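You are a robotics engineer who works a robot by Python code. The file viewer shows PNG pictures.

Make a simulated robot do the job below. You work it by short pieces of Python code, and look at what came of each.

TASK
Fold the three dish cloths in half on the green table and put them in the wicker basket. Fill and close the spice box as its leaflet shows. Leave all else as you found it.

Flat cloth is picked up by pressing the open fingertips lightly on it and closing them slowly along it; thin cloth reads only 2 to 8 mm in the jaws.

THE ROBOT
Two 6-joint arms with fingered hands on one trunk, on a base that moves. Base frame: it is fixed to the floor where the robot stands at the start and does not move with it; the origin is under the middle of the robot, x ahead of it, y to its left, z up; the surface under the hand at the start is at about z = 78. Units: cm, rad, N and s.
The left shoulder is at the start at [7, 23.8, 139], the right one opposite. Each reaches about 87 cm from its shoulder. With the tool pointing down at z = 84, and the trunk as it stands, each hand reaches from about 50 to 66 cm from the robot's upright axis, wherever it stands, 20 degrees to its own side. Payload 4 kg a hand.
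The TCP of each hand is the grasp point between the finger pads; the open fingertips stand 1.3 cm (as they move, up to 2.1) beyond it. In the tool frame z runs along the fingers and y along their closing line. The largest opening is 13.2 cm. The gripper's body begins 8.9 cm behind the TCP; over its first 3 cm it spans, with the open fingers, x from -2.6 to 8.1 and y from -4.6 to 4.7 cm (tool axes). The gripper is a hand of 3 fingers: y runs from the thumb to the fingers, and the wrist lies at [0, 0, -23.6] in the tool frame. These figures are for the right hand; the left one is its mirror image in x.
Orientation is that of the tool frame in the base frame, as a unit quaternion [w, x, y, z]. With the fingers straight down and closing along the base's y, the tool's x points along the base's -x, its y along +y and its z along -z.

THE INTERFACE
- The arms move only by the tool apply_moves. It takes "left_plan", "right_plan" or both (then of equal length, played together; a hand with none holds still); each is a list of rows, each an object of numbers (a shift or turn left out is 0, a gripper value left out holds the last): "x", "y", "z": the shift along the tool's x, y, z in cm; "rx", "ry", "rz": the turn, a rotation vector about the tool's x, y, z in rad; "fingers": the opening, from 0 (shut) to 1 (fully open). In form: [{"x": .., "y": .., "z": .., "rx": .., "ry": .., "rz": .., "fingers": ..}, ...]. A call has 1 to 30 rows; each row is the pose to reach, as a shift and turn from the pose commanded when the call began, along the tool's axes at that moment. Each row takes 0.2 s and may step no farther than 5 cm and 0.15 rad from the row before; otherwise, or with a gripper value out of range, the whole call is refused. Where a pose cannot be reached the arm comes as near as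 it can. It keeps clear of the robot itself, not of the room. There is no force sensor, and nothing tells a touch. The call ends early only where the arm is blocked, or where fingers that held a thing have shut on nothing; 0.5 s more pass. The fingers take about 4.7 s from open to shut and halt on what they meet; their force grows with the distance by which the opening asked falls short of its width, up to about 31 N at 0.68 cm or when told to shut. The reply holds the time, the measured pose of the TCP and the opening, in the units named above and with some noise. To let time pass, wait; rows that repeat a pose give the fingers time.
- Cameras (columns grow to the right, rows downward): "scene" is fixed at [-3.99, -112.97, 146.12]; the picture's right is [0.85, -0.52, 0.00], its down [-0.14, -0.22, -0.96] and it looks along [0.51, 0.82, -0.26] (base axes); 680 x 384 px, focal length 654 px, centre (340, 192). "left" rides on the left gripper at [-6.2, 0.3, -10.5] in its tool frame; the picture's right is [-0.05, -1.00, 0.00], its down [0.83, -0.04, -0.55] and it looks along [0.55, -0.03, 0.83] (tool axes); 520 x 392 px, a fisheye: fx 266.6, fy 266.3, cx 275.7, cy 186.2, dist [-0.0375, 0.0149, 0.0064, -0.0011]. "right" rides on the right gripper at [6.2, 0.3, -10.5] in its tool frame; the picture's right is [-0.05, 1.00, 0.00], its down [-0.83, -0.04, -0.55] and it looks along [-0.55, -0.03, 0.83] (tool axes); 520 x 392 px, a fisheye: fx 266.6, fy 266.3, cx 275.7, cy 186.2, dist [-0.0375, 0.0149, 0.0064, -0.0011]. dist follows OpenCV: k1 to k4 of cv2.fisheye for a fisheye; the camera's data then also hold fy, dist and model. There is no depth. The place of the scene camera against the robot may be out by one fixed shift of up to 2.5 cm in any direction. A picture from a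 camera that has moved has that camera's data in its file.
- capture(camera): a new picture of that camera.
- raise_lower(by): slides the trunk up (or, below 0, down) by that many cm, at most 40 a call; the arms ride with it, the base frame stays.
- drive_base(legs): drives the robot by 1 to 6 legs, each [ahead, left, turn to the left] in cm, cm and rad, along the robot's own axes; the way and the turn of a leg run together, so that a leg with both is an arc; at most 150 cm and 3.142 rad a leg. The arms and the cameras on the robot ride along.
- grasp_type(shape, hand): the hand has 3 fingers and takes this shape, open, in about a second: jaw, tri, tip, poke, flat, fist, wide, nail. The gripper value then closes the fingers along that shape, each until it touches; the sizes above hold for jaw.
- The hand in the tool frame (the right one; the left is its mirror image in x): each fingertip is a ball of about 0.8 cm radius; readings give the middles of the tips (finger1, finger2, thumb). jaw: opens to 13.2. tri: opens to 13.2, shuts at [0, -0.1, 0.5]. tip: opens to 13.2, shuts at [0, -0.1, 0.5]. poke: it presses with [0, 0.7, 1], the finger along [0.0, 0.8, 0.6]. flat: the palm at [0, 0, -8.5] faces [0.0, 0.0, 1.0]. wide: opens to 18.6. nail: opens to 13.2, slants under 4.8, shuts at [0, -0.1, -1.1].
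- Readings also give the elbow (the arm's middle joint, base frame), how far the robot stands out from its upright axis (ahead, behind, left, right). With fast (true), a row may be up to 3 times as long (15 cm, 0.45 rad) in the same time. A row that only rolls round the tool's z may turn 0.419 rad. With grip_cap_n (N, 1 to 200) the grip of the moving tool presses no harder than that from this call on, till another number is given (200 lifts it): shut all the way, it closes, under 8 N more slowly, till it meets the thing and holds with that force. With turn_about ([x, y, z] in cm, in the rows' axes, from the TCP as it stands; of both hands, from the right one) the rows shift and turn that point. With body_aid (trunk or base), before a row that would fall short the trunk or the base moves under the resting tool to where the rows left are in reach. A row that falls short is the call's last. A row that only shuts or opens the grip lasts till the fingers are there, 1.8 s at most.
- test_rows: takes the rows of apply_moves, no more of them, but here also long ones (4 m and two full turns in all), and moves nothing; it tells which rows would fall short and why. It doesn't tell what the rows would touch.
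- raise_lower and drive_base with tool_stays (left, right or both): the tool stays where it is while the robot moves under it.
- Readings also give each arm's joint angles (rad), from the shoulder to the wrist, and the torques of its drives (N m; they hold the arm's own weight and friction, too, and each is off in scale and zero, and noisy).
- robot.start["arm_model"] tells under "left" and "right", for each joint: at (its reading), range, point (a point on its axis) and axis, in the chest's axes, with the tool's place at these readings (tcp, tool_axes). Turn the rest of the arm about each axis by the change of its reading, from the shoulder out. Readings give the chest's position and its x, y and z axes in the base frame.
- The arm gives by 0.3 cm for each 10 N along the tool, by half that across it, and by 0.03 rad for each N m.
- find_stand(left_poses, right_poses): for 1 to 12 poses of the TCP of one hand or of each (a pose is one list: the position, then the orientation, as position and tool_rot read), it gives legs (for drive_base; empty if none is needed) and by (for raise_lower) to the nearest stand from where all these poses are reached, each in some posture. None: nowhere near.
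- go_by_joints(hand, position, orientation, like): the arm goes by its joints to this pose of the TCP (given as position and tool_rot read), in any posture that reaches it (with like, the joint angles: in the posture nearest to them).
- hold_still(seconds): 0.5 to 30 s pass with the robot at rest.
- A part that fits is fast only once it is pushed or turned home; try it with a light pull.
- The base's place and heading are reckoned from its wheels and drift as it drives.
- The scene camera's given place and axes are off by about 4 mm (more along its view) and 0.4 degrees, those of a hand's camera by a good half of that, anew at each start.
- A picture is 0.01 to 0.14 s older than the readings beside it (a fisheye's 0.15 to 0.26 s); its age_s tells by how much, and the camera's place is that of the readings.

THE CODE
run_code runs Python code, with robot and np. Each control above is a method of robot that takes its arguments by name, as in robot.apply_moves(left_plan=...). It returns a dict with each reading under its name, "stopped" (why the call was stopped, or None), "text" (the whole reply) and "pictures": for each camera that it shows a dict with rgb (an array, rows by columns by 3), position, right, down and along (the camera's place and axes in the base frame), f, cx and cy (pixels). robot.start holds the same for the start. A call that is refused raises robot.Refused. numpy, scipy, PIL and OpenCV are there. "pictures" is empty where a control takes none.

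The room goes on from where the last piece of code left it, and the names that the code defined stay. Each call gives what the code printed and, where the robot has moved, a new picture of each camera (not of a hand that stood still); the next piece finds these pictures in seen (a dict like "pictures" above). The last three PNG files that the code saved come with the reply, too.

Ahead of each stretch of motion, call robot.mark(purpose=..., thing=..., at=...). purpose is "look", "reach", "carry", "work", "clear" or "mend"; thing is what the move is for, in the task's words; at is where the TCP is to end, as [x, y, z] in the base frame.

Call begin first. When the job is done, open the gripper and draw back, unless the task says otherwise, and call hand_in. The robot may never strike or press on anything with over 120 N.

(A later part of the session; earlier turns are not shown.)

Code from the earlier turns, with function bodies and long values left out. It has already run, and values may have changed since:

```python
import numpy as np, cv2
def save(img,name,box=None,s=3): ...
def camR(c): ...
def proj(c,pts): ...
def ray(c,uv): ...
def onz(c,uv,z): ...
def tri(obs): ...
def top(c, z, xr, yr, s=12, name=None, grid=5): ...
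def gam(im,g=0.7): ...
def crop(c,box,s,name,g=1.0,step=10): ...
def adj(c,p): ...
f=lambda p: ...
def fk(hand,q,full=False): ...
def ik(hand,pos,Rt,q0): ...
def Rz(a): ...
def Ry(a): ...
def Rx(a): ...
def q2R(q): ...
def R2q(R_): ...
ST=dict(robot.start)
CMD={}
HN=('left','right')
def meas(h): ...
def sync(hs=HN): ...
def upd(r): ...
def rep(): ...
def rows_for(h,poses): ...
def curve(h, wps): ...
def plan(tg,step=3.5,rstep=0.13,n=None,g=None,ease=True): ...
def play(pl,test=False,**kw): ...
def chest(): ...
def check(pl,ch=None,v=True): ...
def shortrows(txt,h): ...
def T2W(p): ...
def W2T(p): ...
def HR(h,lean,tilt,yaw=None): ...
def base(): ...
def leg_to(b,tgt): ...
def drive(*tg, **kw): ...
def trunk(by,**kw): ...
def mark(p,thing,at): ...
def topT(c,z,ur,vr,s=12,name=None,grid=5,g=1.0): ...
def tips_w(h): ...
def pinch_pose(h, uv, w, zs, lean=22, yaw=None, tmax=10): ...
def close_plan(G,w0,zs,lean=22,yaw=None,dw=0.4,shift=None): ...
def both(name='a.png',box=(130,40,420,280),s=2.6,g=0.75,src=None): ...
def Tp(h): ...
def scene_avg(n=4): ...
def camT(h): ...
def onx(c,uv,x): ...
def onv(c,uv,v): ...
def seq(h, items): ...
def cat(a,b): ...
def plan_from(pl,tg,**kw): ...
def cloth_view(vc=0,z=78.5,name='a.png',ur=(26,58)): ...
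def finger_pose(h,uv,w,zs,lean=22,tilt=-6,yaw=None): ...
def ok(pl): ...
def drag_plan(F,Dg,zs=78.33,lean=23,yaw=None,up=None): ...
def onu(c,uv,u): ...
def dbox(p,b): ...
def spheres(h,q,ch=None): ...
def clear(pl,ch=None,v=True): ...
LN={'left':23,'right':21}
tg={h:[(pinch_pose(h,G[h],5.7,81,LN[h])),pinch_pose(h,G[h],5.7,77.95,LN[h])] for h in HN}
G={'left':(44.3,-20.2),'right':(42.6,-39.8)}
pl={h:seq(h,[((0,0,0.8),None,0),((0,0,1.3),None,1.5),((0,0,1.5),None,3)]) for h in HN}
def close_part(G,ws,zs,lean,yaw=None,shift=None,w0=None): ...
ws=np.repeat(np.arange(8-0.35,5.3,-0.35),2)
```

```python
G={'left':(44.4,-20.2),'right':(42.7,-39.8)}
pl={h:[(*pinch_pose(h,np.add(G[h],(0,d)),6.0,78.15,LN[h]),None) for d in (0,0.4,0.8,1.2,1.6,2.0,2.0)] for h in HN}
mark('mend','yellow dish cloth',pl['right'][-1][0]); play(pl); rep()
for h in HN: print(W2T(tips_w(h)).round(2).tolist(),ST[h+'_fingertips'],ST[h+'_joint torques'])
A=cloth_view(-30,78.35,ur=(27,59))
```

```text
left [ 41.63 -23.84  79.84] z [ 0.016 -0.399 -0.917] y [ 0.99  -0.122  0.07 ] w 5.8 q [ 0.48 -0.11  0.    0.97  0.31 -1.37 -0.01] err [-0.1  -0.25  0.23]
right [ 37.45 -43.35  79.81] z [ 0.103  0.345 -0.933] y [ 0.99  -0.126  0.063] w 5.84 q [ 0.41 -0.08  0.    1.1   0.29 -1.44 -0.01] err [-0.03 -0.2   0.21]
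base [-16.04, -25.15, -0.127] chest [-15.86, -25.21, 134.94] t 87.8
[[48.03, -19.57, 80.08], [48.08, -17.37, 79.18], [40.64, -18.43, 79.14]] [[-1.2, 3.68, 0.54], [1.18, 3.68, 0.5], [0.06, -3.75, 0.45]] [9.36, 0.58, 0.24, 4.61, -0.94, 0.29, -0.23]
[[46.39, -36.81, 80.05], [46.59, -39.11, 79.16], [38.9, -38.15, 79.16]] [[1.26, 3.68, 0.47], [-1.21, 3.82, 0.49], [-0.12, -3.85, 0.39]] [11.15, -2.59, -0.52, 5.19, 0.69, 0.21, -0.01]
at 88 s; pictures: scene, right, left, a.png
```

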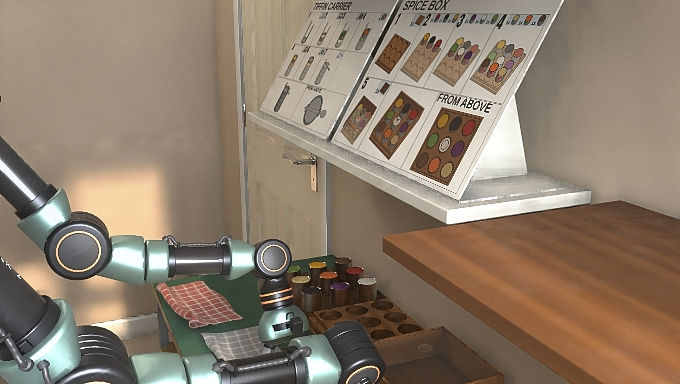

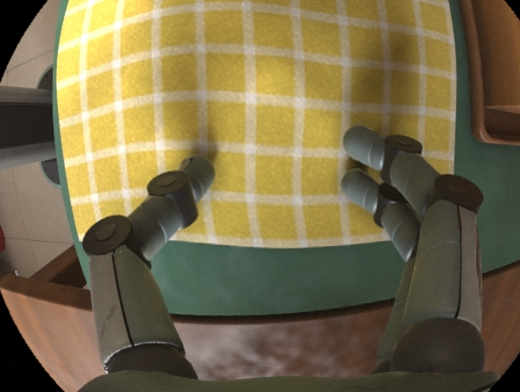

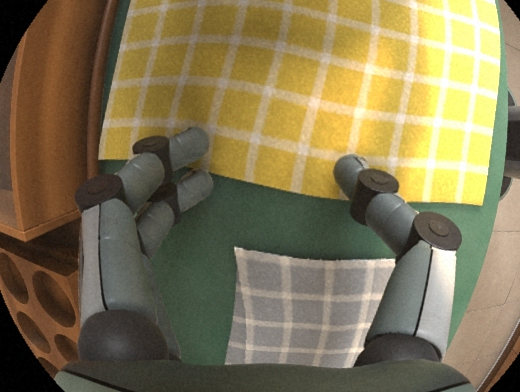

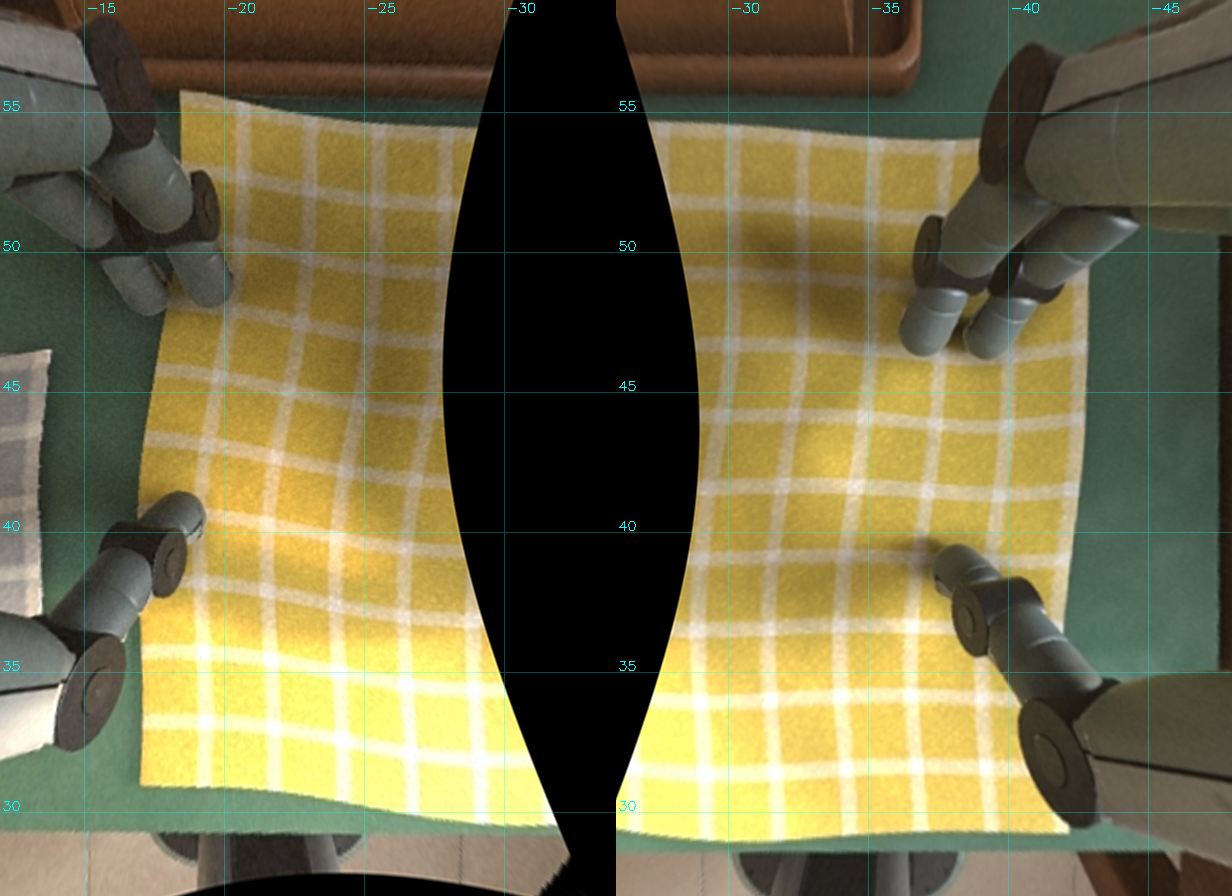

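```python
LN={'left':14,'right':0}
G={'left':(43.8,-20.2),'right':(41.8,-39.9)}
tg={'left':[(CMD['left'][0]+[0,0,1.5],CMD['left'][1]),pinch_pose('left',G['left'],6.5,81,16),pinch_pose('left',G['left'],6.5,80.5,LN['left'])],
    'right':[(CMD['right'][0]+[0,0,1.5],CMD['right'][1]),pinch_pose('right',G['right'],7,80,3),pinch_pose('right',G['right'],7,77.8,0)]}
pl=plan(tg,step=1.2,rstep=0.1); 
pl={h:[(p,R_,None if i<2 else {'left':6.5,'right':7}[h]/13.2) for i,(p,R_,_) in enumerate(pl[h]+[pl[h][-1]])] for h in HN}
clear(pl)
if ok(pl):
    mark('mend','yellow dish cloth',pl['right'][-1][0]); play(pl); rep()
    h='right'; print(W2T(tips_w(h)).round(2).tolist(),ST[h+'_fingertips'])
    play(close_part({h:G[h]},np.arange(6.5,2.9,-0.5),77.8,LN)); rep()
    print(W2T(tips_w(h)).round(2).tolist(),ST[h+'_fingertips'])
    A=cloth_view(-30,78.35,ur=(27,59))
```

```text
left 10 worst [0.005 0.   ] min [ 0.48 -0.22  0.    0.99  0.04 -1.48 -0.01] max [ 0.49 -0.11  0.    1.07  0.31 -1.39  0.09]
right 10 worst [0. 0.] min [ 0.41 -0.21  0.    1.03 -0.2  -1.56  0.  ] max [ 0.45 -0.09  0.    1.16  0.29 -1.46  0.11]
{('right', 'wood'): 8.2}
1 left hand would fall short: row 9, 10 (row 9: the arm would meet the robot's body; short by 0.5 cm and 0.035 rad; the last pose is in reach with the trunk moved by 5.0 cm; with body_aid the robot looks for a place from which the rows are in reach)
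left fingertips at the last pose, as now bent (base frame): [[44.3, -27.3, 81.8], [44.6, -25.0, 81.2], [37.0, -25.2, 81.1]]
at 88 s; pictures: scene
```

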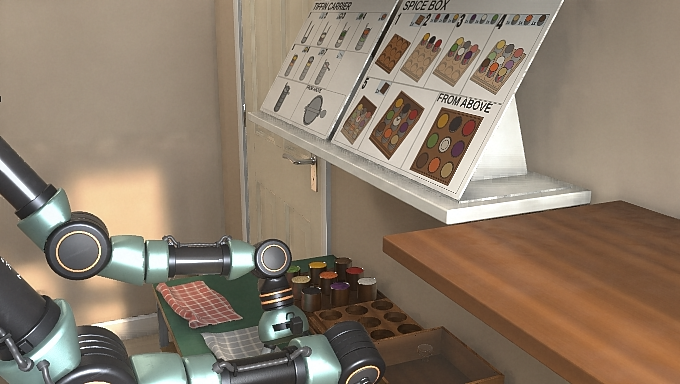

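```python
LN={'left':20,'right':0}
tg={'left':[(CMD['left'][0]+[0,0,1.5],CMD['left'][1]),pinch_pose('left',G['left'],6.5,81,21),pinch_pose('left',G['left'],6.5,81.2,LN['left'])],
    'right':[(CMD['right'][0]+[0,0,1.5],CMD['right'][1]),pinch_pose('right',G['right'],7,80,3),pinch_pose('right',G['right'],7,77.8,0)]}
pl=plan(tg,step=1.2,rstep=0.1); 
pl={h:[(p,R_,None if i<2 else {'left':6.5,'right':7}[h]/13.2) for i,(p,R_,_) in enumerate(pl[h]+[pl[h][-1]])] for h in HN}
clear(pl)
if ok(pl):
    mark('mend','yellow dish cloth',pl['right'][-1][0]); play(pl); rep()
    h='right'; print(W2T(tips_w(h)).round(2).tolist(),ST[h+'_fingertips'])
    play(close_part({h:G[h]},np.arange(6.5,2.9,-0.5),77.8,LN)); rep()
    print(W2T(tips_w(h)).round(2).tolist(),ST[h+'_fingertips'])
    A=cloth_view(-30,78.35,ur=(27,59))
```

```text
left 10 worst [0.005 0.   ] min [ 0.47 -0.18  0.    0.99  0.19 -1.47 -0.01] max [ 0.49 -0.11  0.    1.08  0.31 -1.39  0.05]
right 10 worst [0. 0.] min [ 0.41 -0.21  0.    1.03 -0.2  -1.56  0.  ] max [ 0.45 -0.09  0.    1.16  0.29 -1.46  0.11]
{('right', 'wood'): 8.2}
left [ 40.78 -25.53  82.58] z [ 0.016 -0.351 -0.936] y [ 0.99  -0.129  0.065] w 6.39 q [ 0.45 -0.18  0.    1.11  0.18 -1.48  0.05] err [-0.1  -0.01 -0.06]
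right [ 36.4  -44.97  79.5 ] z [ 0.011 -0.006 -1.   ] y [ 0.991 -0.131  0.012] w 6.92 q [ 0.44 -0.22  0.    1.07 -0.2  -1.5   0.11] err [ 0.04 -0.01  0.44]
base [-16.04, -25.15, -0.127] chest [-15.82, -25.08, 134.95] t 90.2
[[46.24, -38.77, 79.04], [46.06, -41.1, 79.08], [37.52, -39.82, 79.01]] [[1.15, 4.34, 0.51], [-1.18, 4.17, 0.47], [0.08, -4.37, 0.44]]
left [ 40.81 -25.51  82.56] z [ 0.014 -0.353 -0.936] y [ 0.99  -0.128  0.063] w 6.39 q [ 0.45 -0.18  0.    1.11  0.18 -1.48  0.05] err [-0.07  0.01 -0.08]
right [ 36.59 -45.01  79.51] z [ 0.03  -0.003 -1.   ] y [ 0.991 -0.131  0.03 ] w 2.88 q [ 0.42 -0.22  0.    1.09 -0.2  -1.49  0.11] err [ 0.24 -0.05  0.45]
base [-16.04, -25.15, -0.127] chest [-15.75, -25.07, 134.95] t 93.6
[[44.33, -38.66, 79.11], [44.3, -41.2, 79.03], [40.08, -39.87, 79.14]] [[1.27, 2.23, 0.47], [-1.27, 2.21, 0.55], [0.05, -2.01, 0.31]]
at 94 s; pictures: scene, right, left, a.png
```

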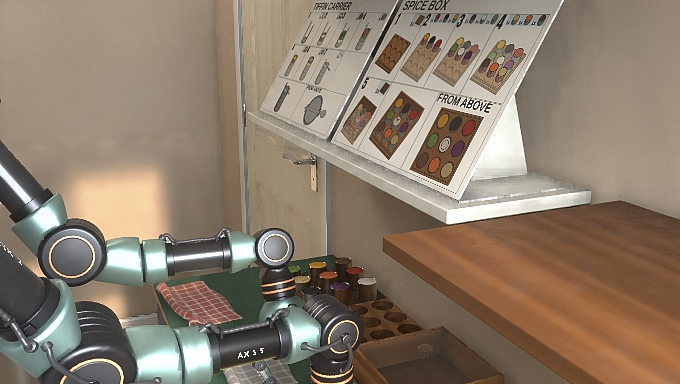

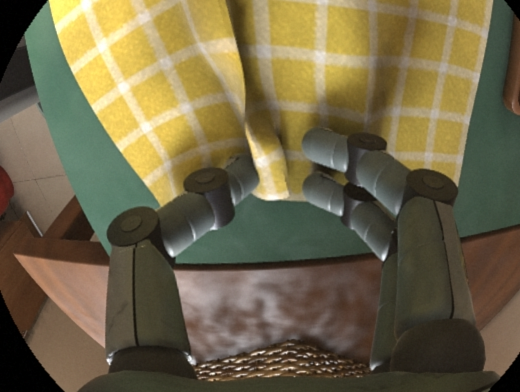

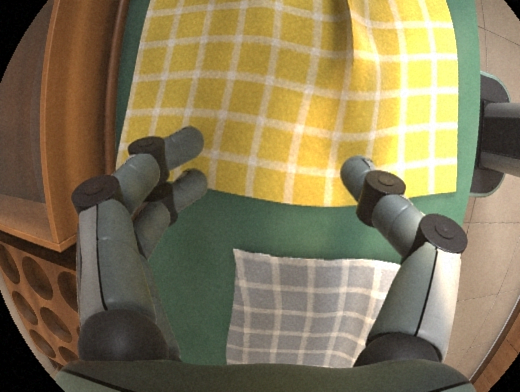

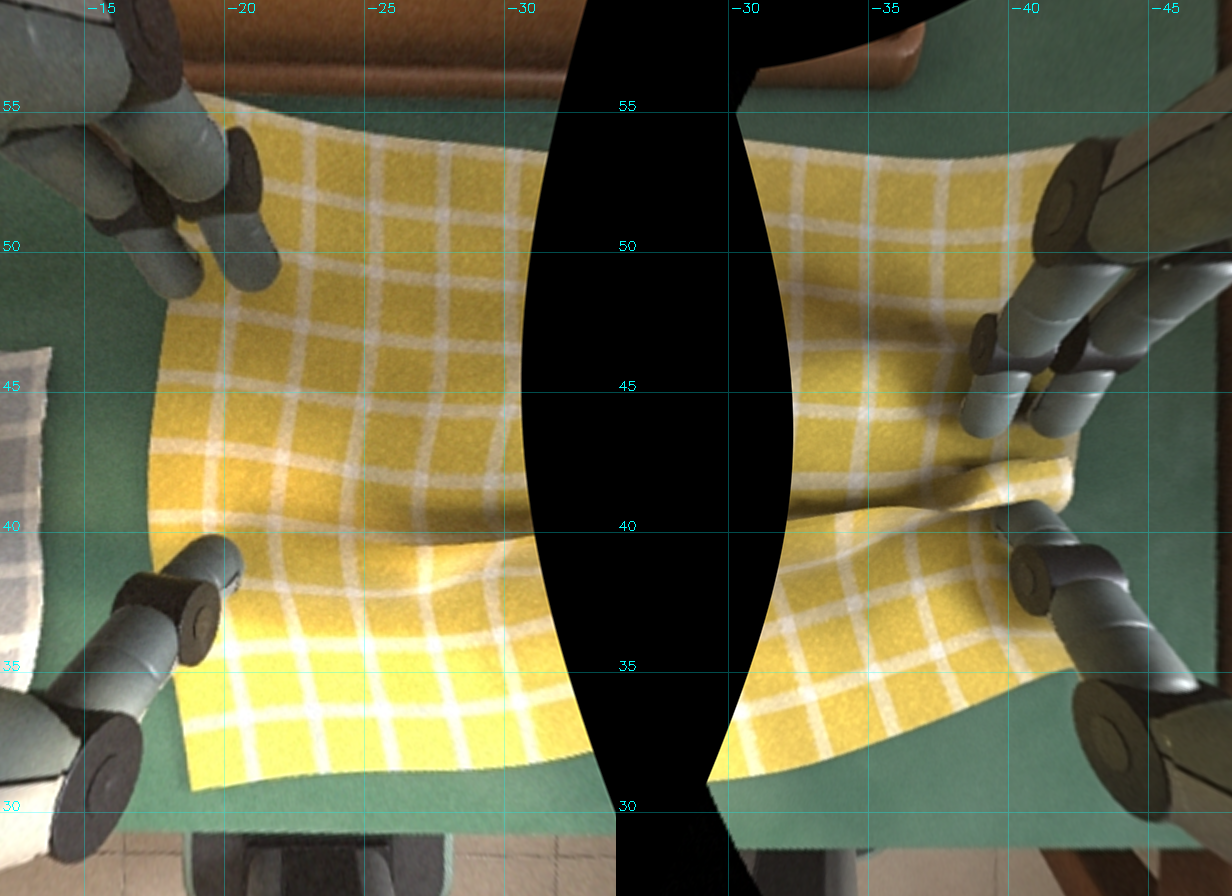

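```python
h='right'
pl=close_part({h:(42.2,-39.9)},list(np.arange(3.3,7.7,0.5))+[7.6],77.98,LN,shift=(1,0),w0=2.9)
mark('mend','yellow dish cloth',pl[h][-1][0]); print(ok(pl)); play(pl); rep()
print(W2T(tips_w(h)).round(2).tolist(),ST[h+'_fingertips'])
A=cloth_view(-30,78.35,ur=(27,59))
```

```text
1 right hand would fall short: row 4, 5, 6, 7, 8, 9, 10 (row 4: the arm would meet the robot's body; short by 0.4 cm and 0.0 rad; the last pose is in reach with the trunk moved by 5.0 cm; with body_aid the robot looks for a place from which the rows are in reach)
right fingertips at the last pose, as now bent (base frame): [[36.9, -43.9, 78.6], [36.5, -46.2, 78.7], [32.3, -44.5, 78.9]]
False
left [ 40.83 -25.5   82.56] z [ 0.016 -0.351 -0.936] y [ 0.99  -0.127  0.065] w 6.39 q [ 0.45 -0.18  0.    1.11  0.18 -1.48  0.05] err [-0.05  0.02 -0.08]
right [ 36.69 -44.97  79.58] z [ 0.022 -0.004 -1.   ] y [ 0.991 -0.131  0.023] w 4.58 q [ 0.44 -0.22  0.    1.08 -0.2  -1.5   0.11] err [ 2.27 -0.26  0.34]
base [-16.03, -25.15, -0.127] chest [-15.69, -25.08, 134.93] t 94.7
[[44.9, -38.61, 79.16], [45.35, -40.99, 79.13], [38.99, -39.88, 79.17]] [[1.27, 2.71, 0.48], [-1.11, 3.17, 0.52], [-0.02, -3.19, 0.34]]
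at 95 s; pictures: scene, right, a.png
```

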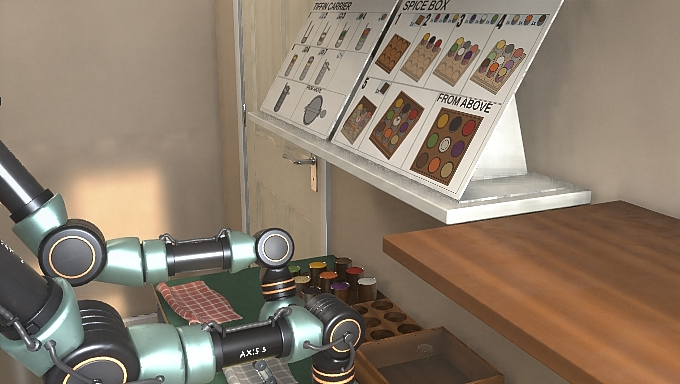

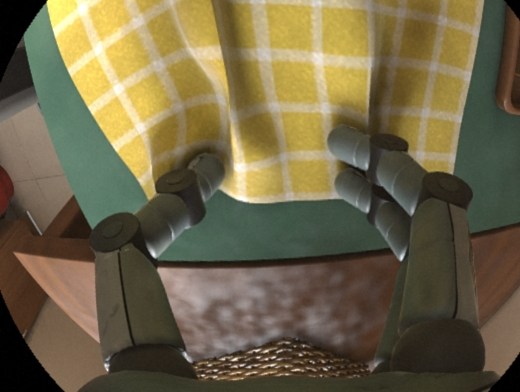

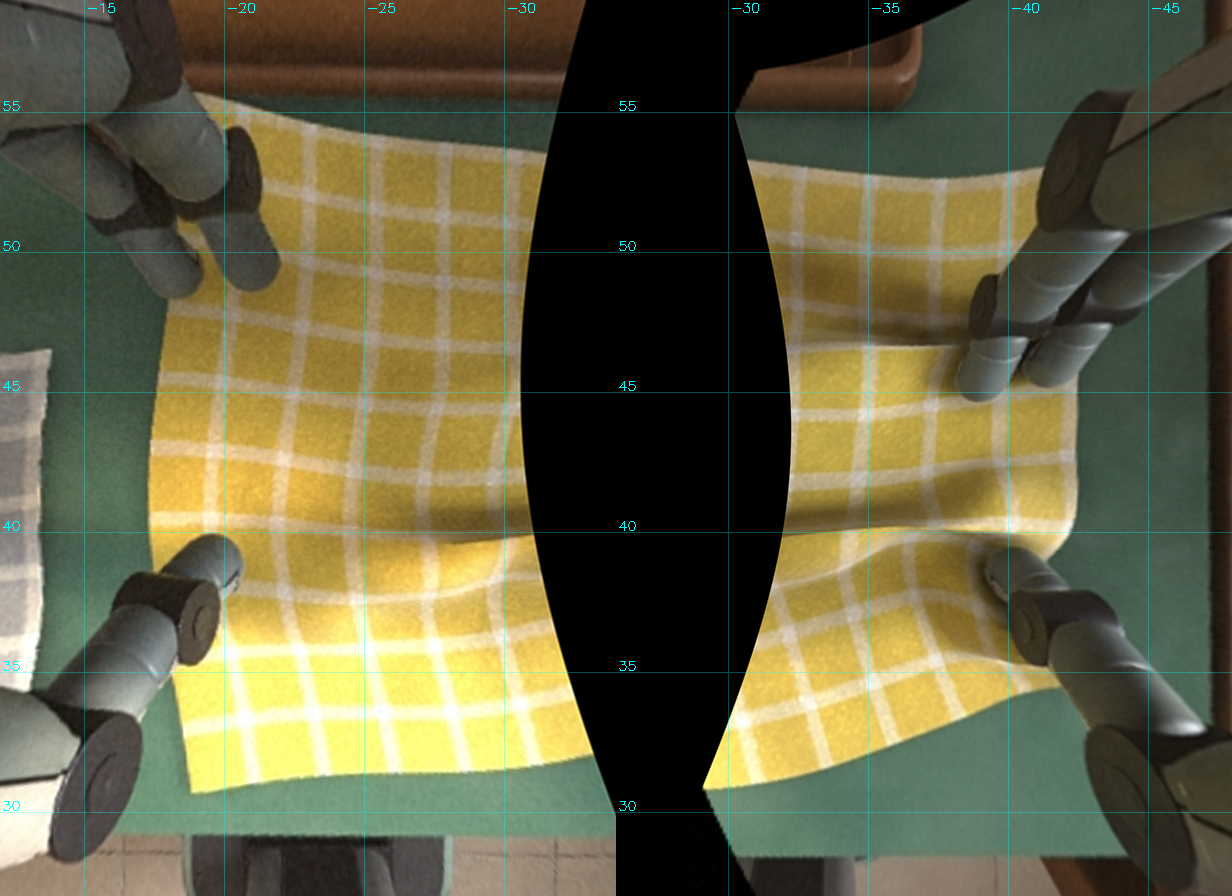

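```python
h='right'; sync([h]); LN['right']=2
pl=plan({h:[(CMD[h][0]+[0,0,1.5],CMD[h][1]),pinch_pose(h,(43.3,-39.7),3.4,81,2)]},step=1.0)
pl={h:[(p,R_,None if i<2 else 3.4/13.2) for i,(p,R_,_) in enumerate(pl[h]+[pl[h][-1]])]}
if ok(pl):
    mark('mend','yellow dish cloth',pl[h][-1][0]); play(pl); rep()
    sync([h])
    print(W2T(tips_w(h)).round(2).tolist(),ST[h+'_fingertips'])
    A=cloth_view(-30,78.35,ur=(27,59))
```

```text
1 right hand would fall short: row 1, 2 (row 1: the arm would meet the robot's body; short by 0.7 cm and 0.0 rad; another posture of the arm reaches the last pose; with body_aid the robot looks for a place from which the rows are in reach)
right fingertips at the last pose, as now bent (base frame): [[39.1, -44.0, 81.6], [39.1, -46.4, 81.5], [36.2, -44.8, 81.7]]
at 96 s; pictures: scene, right
```

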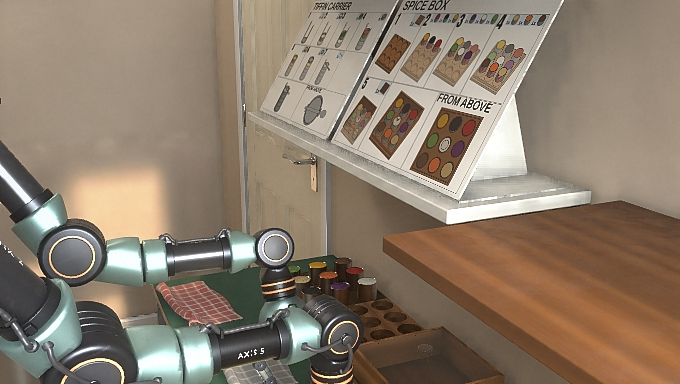

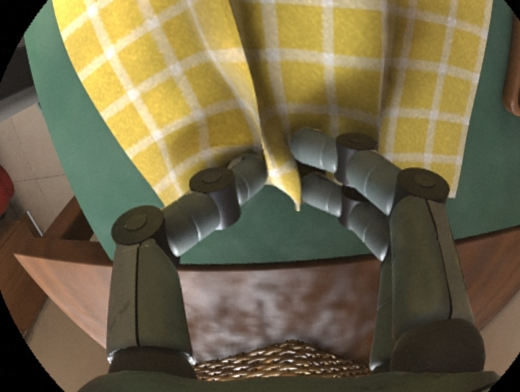

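```python
r=robot.capture(camera='right'); print(r['text']); print(r.keys())
```

```text
taken
dict_keys(['stopped', 'text', 'taken', 'pictures'])
at 96 s; pictures: none, as the robot has not moved
```

```python
r=upd(robot.hold_still(seconds=0.5)); print(r['text'])
A=cloth_view(-30,78.35,ur=(27,59)); crop(A['right'],(150,0,420,260),4,'b.png',0.9,20);
```

```text
time_s: 96.3
left_position: [40.82, -25.52, 82.57]
left_tool_rot: [0.14, 0.743, 0.646, -0.111]
left_grip_width: 6.39
left_shape: jaw
left_fingertips: [[-1.17, 4.02, 0.54], [1.21, 3.97, 0.49], [0.03, -4.04, 0.45]]
left_joint angles: [0.452, -0.183, 0.0, 1.11, 0.185, -1.478, 0.051]
left_joint torques: [11.71, -3.47, 0.37, 5.94, 0.21, 0.1, -0.03]
left_elbow: [9.5, -10.2, 107.9]
right_position: [36.58, -44.98, 79.42]
right_tool_rot: [0.01, 0.752, 0.659, 0.009]
right_grip_width: 1.96
right_shape: jaw
right_fingertips: [[1.11, 1.24, 0.36], [-1.22, 1.85, 0.41], [0.07, -1.33, 0.29]]
right_joint angles: [0.428, -0.216, 0.0, 1.084, -0.199, -1.492, 0.106]
right_joint torques: [10.43, -3.03, -0.32, 4.69, 0.25, -0.21, -0.08]
right_elbow: [4.3, -44.7, 107.7]
trunk travel left (down, up): [-79.5, 14.5]
robot x, y, heading: [-16.03, -25.15, -0.127]
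stands out: [63.0, 26.0, 30.0, 30.0]
chest position: [-15.73, -25.09, 134.93]
chest axes: [[0.992, -0.126, -0.0023], [0.126, 0.992, -0.0001], [0.0023, -0.0002, 1.0]]
at 96 s; pictures: scene, a.png, b.png
```

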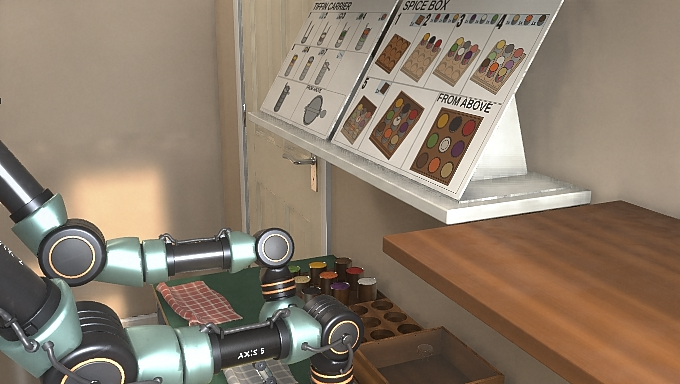

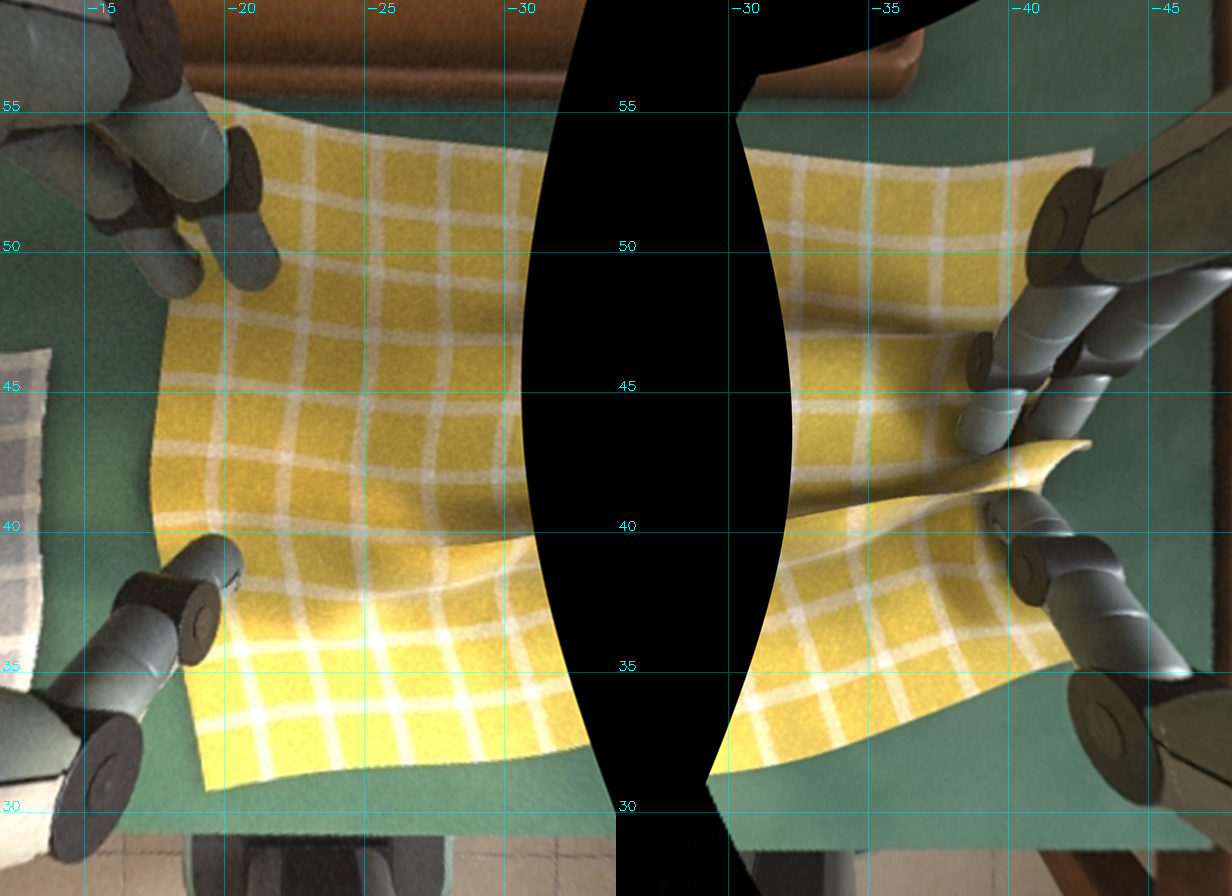

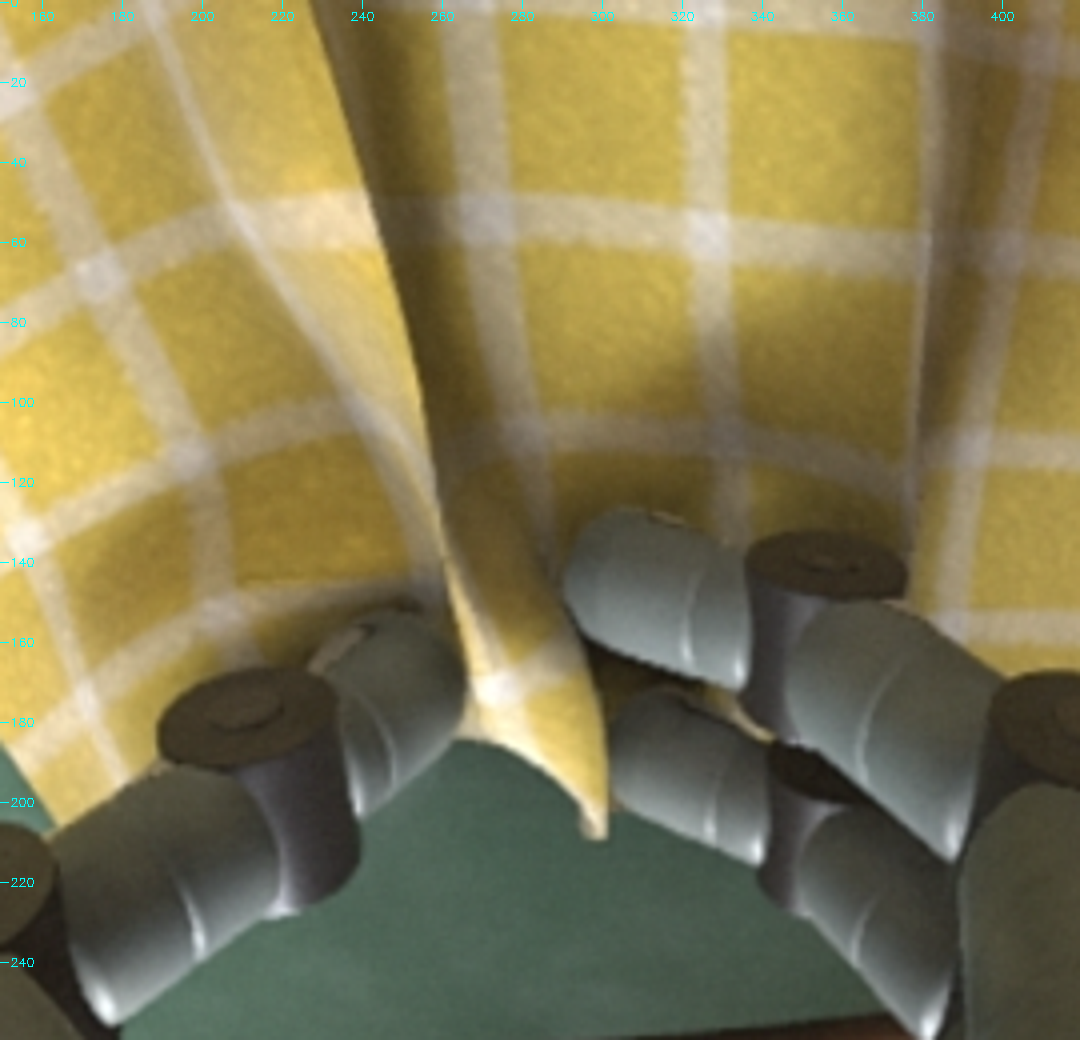

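```python
sync(['right']); LN['left']=24; G['left']=(40.4,-20.4); h='left'
pl=plan({h:[pinch_pose(h,G[h],5.7,80.3,24),pinch_pose(h,G[h],5.7,77.85,24)]},step=1.3,g=5.7/13.2); pl[h].append(pl[h][-1])
n=len(pl[h]); pl['right']=[(*CMD['right'],0)]*n
if ok({h:pl[h]}):
    mark('reach','yellow dish cloth',pl[h][-1][0]); play(pl); rep(); print(W2T(tips_w(h)).round(2).tolist())
    pl=close_plan({h:G[h]},5.7,77.85,LN,dw=0.5)
    if ok(pl):
        mark('work','yellow dish cloth',pl[h][-1][0]); play(pl); rep()
    for h in HN: print(W2T(tips_w(h)).round(2).tolist(),ST[h+'_fingertips'])
    A=cloth_view(-30,78.35,ur=(27,59))
```

```text
1 left hand would fall short: row 3, 4, 5 (row 3: the arm would meet the robot's body; short by 1.1 cm and 0.017 rad; another posture of the arm reaches the last pose; with body_aid the robot looks for a place from which the rows are in reach)
left fingertips at the last pose, as now bent (base frame): [[41.2, -27.1, 79.6], [41.6, -24.9, 78.6], [33.4, -24.9, 78.5]]
at 96 s; pictures: scene
```

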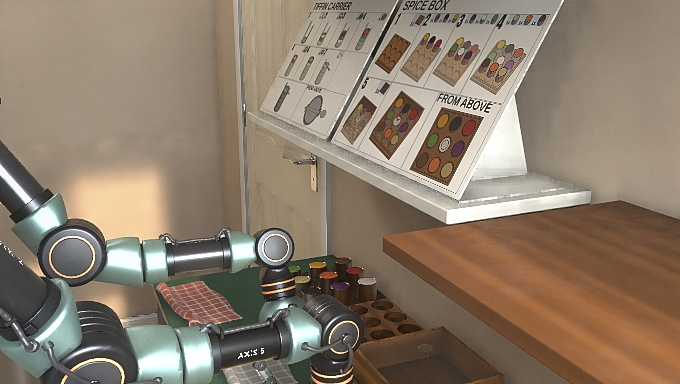

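```python
h='left'
for ln in (26,28,30):
    LN['left']=ln
    pl=plan({h:[pinch_pose(h,G[h],5.7,80.3,ln),pinch_pose(h,G[h],5.7,77.85,ln)]},step=1.3,g=5.7/13.2); pl[h].append(pl[h][-1])
    pc=close_plan({h:G[h]},5.7,77.85,LN,dw=0.5)
    if ok(cat(pl,pc)): break
else: raise SystemExit
print(ln)
n=len(pl[h]); pl['right']=[(*CMD['right'],0)]*n
mark('reach','yellow dish cloth',pl[h][-1][0]); play(pl); rep(); print(W2T(tips_w(h)).round(2).tolist())
mark('work','yellow dish cloth',pc[h][-1][0]); play(pc); rep()
for h in HN: print(W2T(tips_w(h)).round(2).tolist(),ST[h+'_fingertips'])
A=cloth_view(-30,78.35,ur=(27,59))
```

```text
26
left [ 37.45 -25.23  79.79] z [ 0.014 -0.448 -0.894] y [ 0.989 -0.126  0.079] w 5.73 q [ 0.33 -0.14  0.    1.18  0.32 -1.42 -0.01] err [-0.03  0.01  0.46]
right [ 36.44 -44.91  79.3 ] z [ 0.027 -0.003 -1.   ] y [ 0.991 -0.131  0.027] w 1.08 q [ 0.43 -0.22  0.    1.07 -0.2  -1.49  0.11] err [-0.14  0.07 -0.12]
base [-16.04, -25.15, -0.127] chest [-15.89, -25.05, 134.96] t 98.2
[[44.08, -21.55, 80.17], [44.05, -19.35, 79.11], [36.59, -20.32, 79.13]]
left [ 37.65 -25.2   79.89] z [ 0.11  -0.456 -0.883] y [ 0.975 -0.125  0.186] w 0.09 q [ 0.25 -0.16  0.    1.28  0.31 -1.35 -0.06] err [0.21 0.03 0.18]
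right [ 36.48 -44.94  79.32] z [ 0.021 -0.003 -1.   ] y [ 0.991 -0.131  0.021] w 0.94 q [ 0.43 -0.22  0.    1.08 -0.2  -1.49  0.11] err [-0.1   0.04 -0.1 ]
base [-16.04, -25.15, -0.127] chest [-15.78, -25.05, 134.94] t 101.7
[[40.65, -21.3, 80.2], [41.29, -19.21, 79.17], [40.79, -19.95, 80.06]] [[-1.17, 0.12, 0.25], [1.2, 0.56, 0.35], [0.11, 0.24, -0.2]]
[[42.54, -38.76, 79.0], [42.85, -41.07, 79.08], [41.32, -39.88, 79.34]] [[1.11, 0.57, 0.33], [-1.2, 0.88, 0.26], [-0.01, -0.64, -0.03]]
at 102 s; pictures: scene, right, left, a.png
```

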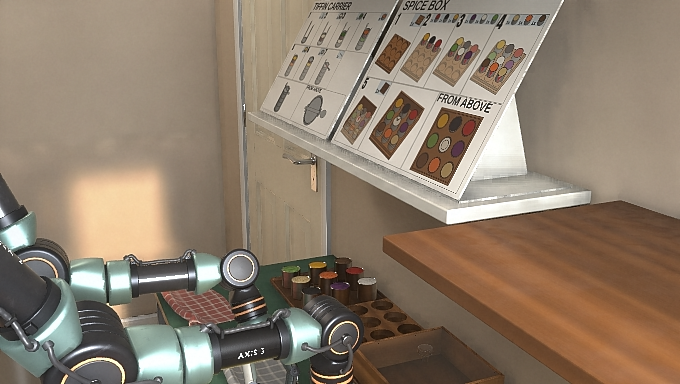

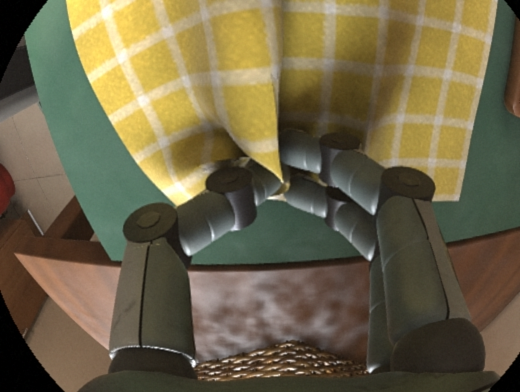

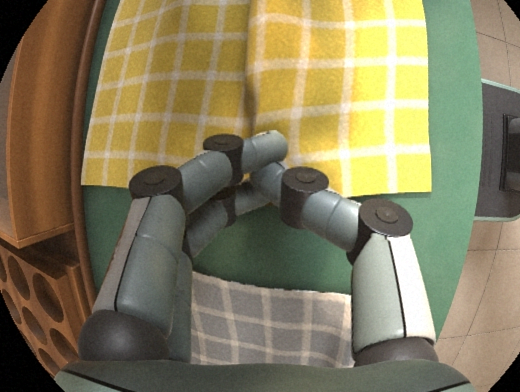

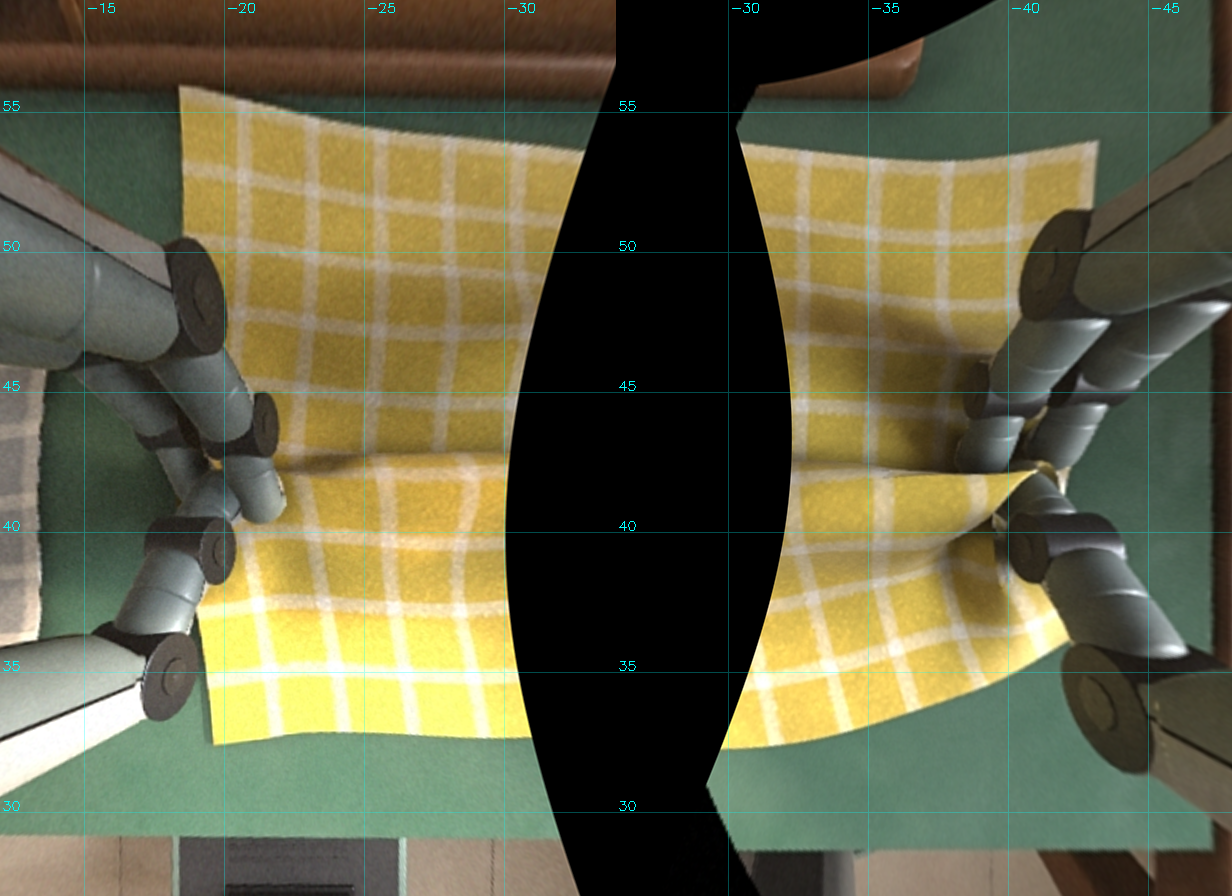

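```python
tg={'right':[(CMD['right'][0]+T2W([-0.5,0,4.3]),HR('right',12,4))],'left':[(CMD['left'][0]+T2W([0.5,0.3,4]),HR('left',28,8))]}
pl=plan(tg,step=0.9,g=0)
if ok(pl):
    mark('work','yellow dish cloth',pl['right'][-1][0]); play(pl); rep(); sync(['right'])
    for h in HN: print(W2T(tips_w(h)).round(2).tolist(),ST[h+'_fingertips'])
    A=cloth_view(-30,78.35,ur=(27,59))
```

```text
left [ 37.92 -25.02  83.61] z [ 0.062 -0.484 -0.873] y [ 0.981 -0.132  0.143] w 0.0 q [ 0.28 -0.14  0.    1.35  0.35 -1.49 -0.02] err [-0.05 -0.02 -0.1 ]
right [ 36.02 -44.84  83.49] z [ 0.088  0.194 -0.977] y [ 0.989 -0.131  0.063] w 0.78 q [ 0.35 -0.14  0.    1.33  0.07 -1.61  0.05] err [-0.06  0.08 -0.23]
base [-16.04, -25.15, -0.127] chest [-15.68, -25.1, 134.93] t 103.4
[[41.09, -21.17, 83.87], [41.24, -19.09, 82.72], [40.82, -20.0, 83.52]] [[-1.2, 0.3, 0.39], [1.18, 0.28, 0.43], [-0.02, -0.02, 0.11]]
[[42.15, -38.61, 83.39], [42.35, -41.01, 83.09], [40.97, -39.86, 83.44]] [[1.16, 0.64, 0.39], [-1.25, 0.83, 0.2], [-0.04, -0.53, 0.01]]
at 103 s; pictures: scene, right, left, a.png
```

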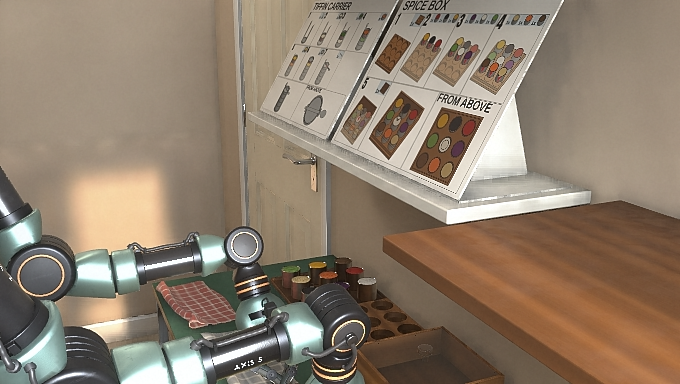

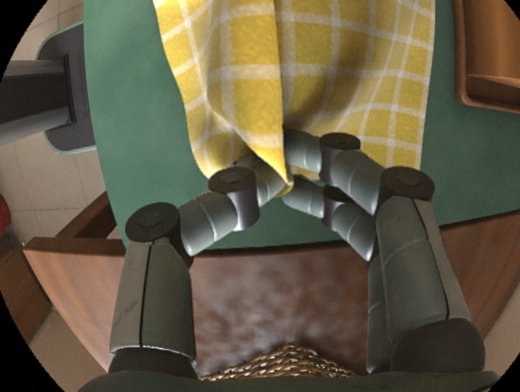

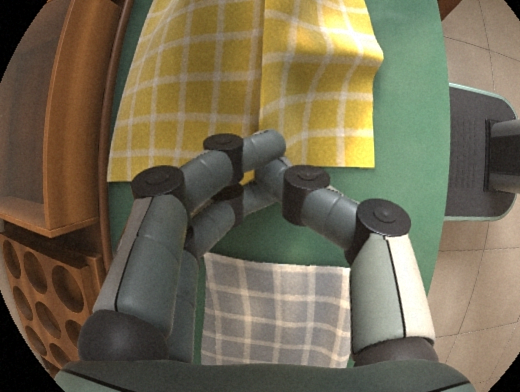

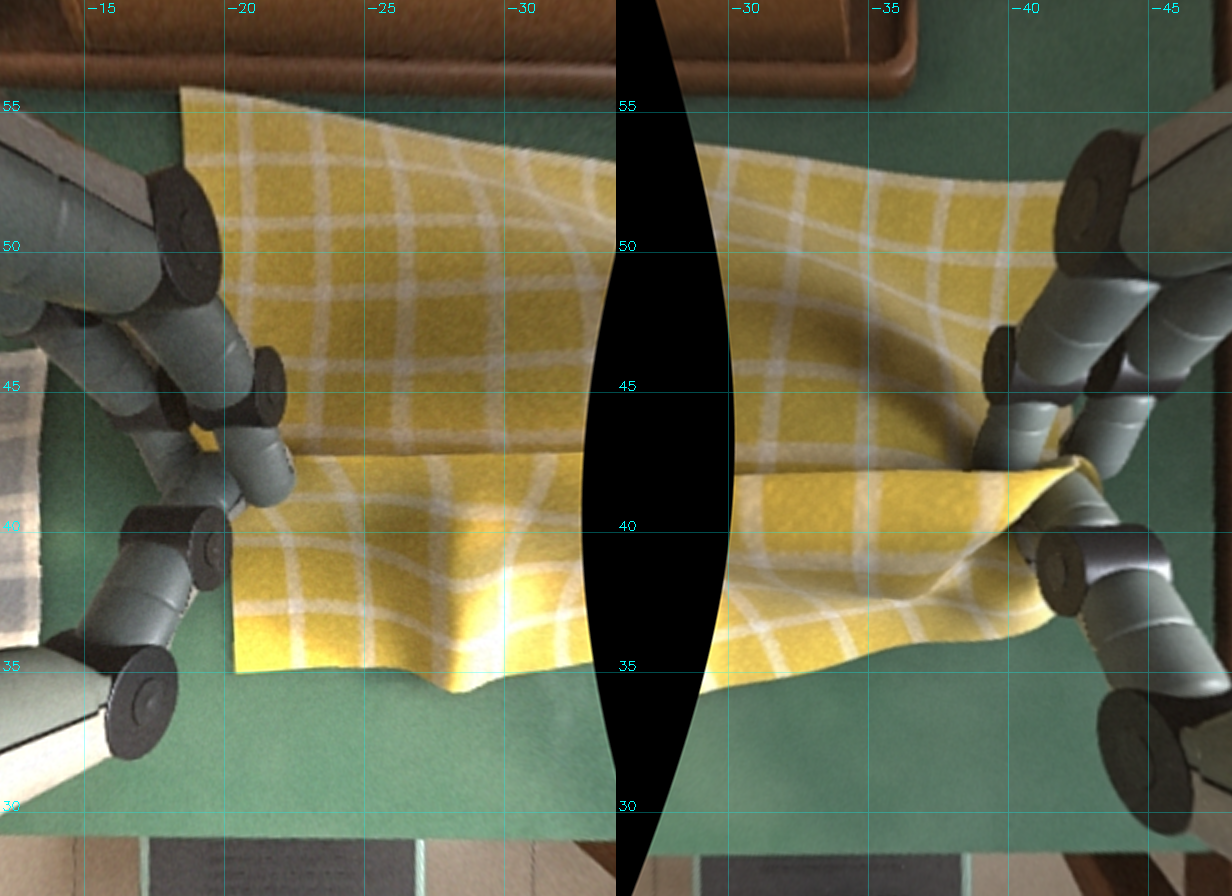

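```python
fr=[robot.capture(camera='left')['pictures']['left'] for _ in range(4)]
c=dict(fr[0]); c['rgb']=np.mean([f['rgb'].astype(float) for f in fr],0).astype(np.uint8)
crop(c,(170,40,400,260),5,'a.png',0.8,20); crop(scene_avg(),(200,290,340,384),8,'b.png',0.8);
```

```text
at 104 s; pictures: a.png, b.png
```

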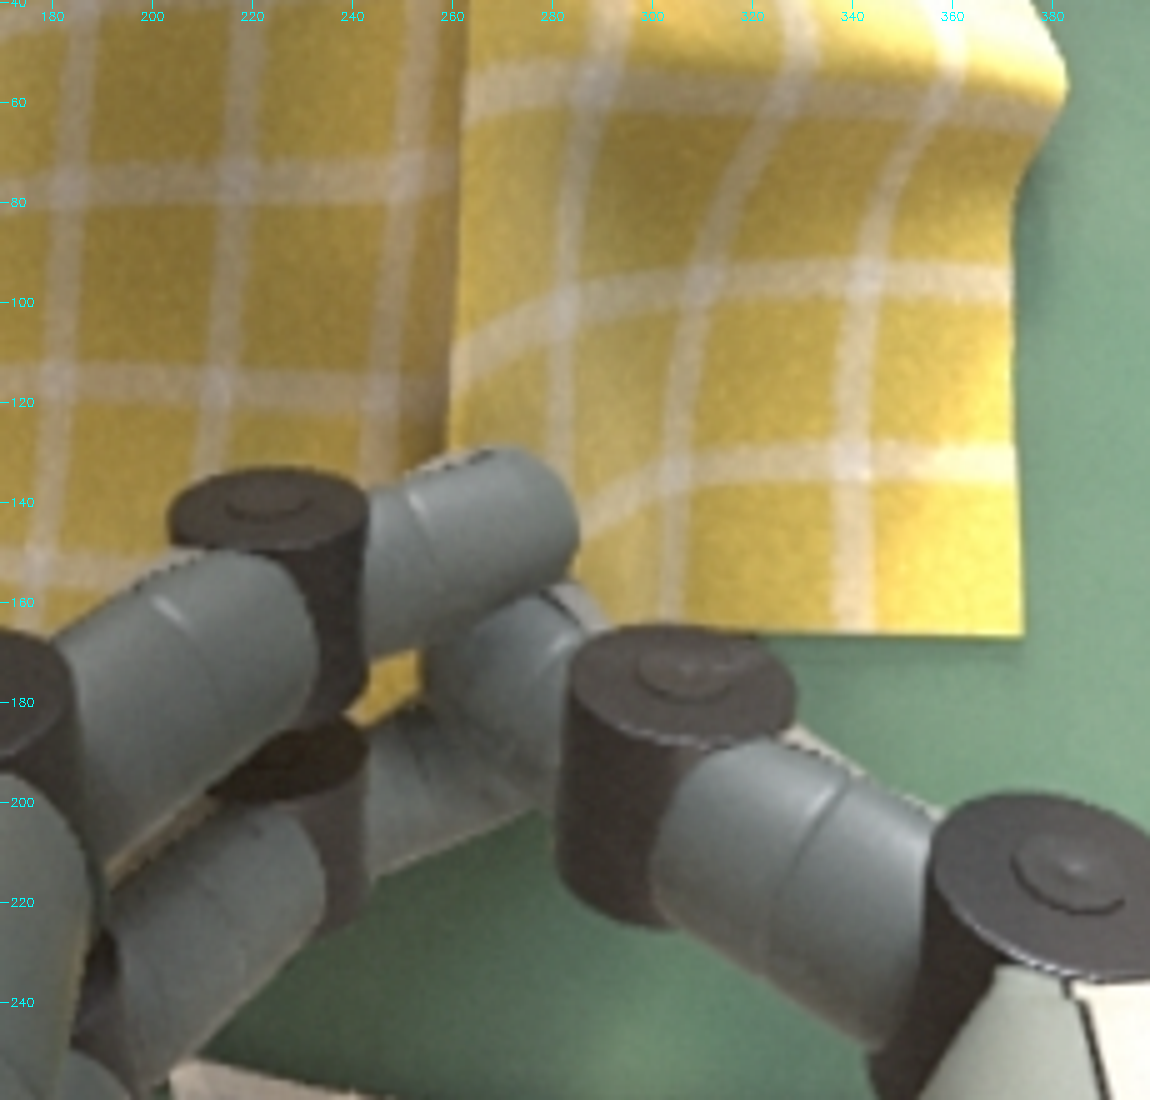

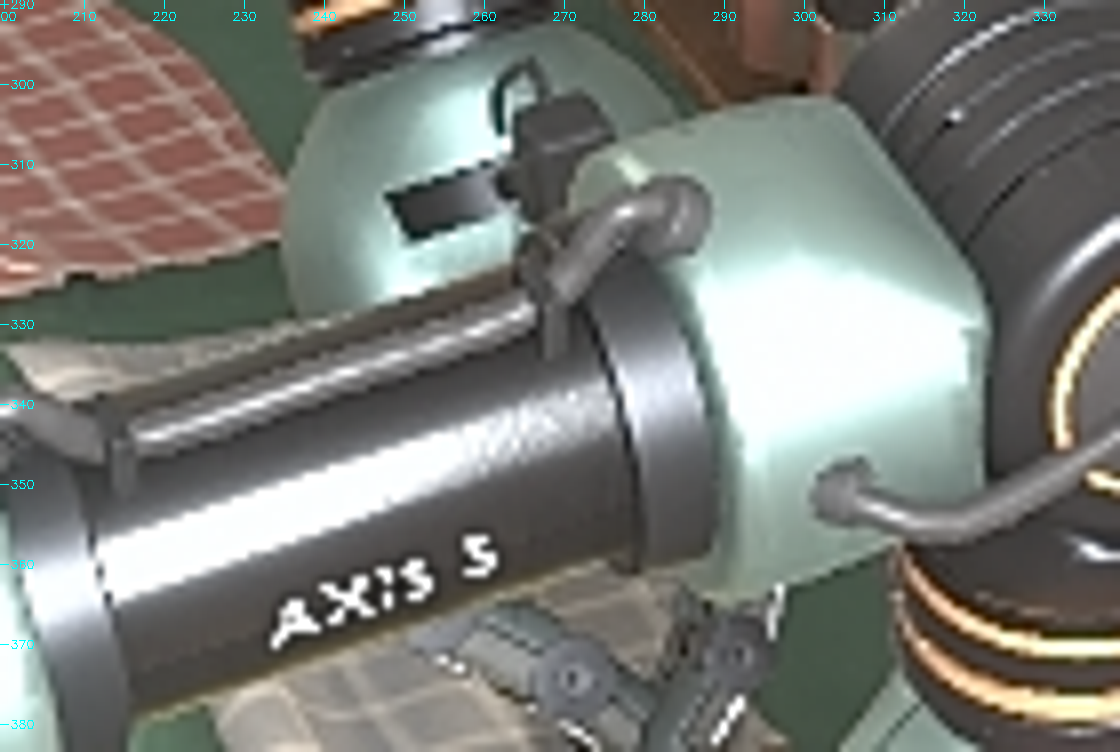

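```python
h='left'; G[h]=(42.0,-21.8); LN[h]=28
pl={h:[(CMD[h][0]+[0,0,0.3],CMD[h][1],4.5/13.2)]}
p1=pinch_pose(h,G[h],4.5,82.2,28)
pl[h]+=[(*p1,4.5/13.2)]*4
pl=plan_from(pl,{h:[pinch_pose(h,G[h],4.5,78.3,28)]},step=1.2,g=4.5/13.2); pl[h].append(pl[h][-1])
pc=close_plan({h:G[h]},4.5,78.3,LN,dw=0.5)
if ok(cat(pl,pc)):
    mark('mend','yellow dish cloth',pl[h][-1][0]); play(cat(pl,pc)); rep()
    for h in HN: print(W2T(tips_w(h)).round(2).tolist(),ST[h+'_fingertips'])
    A=cloth_view(-30,78.35,ur=(27,59))
```

```text
left [ 38.94 -26.83  80.16] z [ 0.099 -0.485 -0.869] y [ 0.975 -0.128  0.182] w 0.0 q [ 0.31 -0.16  0.    1.2   0.34 -1.33 -0.07] err [ 0.09 -0.02 -0.03]
right [ 36.04 -44.89  83.49] z [ 0.087  0.196 -0.977] y [ 0.989 -0.131  0.062] w 0.6 q [ 0.35 -0.14  0.    1.33  0.07 -1.61  0.05] err [ 0.02 -0.05  0.  ]
base [-16.03, -25.15, -0.127] chest [-15.61, -25.1, 134.93] t 114.1
[[42.76, -22.98, 80.17], [42.97, -20.81, 79.2], [41.52, -21.77, 79.71]] [[-1.17, 0.68, 0.75], [1.21, 0.71, 0.61], [0.0, -0.62, 0.39]]
[[42.17, -38.66, 83.39], [42.24, -41.02, 82.99], [41.12, -39.84, 83.53]] [[1.16, 0.64, 0.39], [-1.23, 0.69, 0.3], [0.05, -0.4, -0.06]]
at 114 s; pictures: scene, left, a.png
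```

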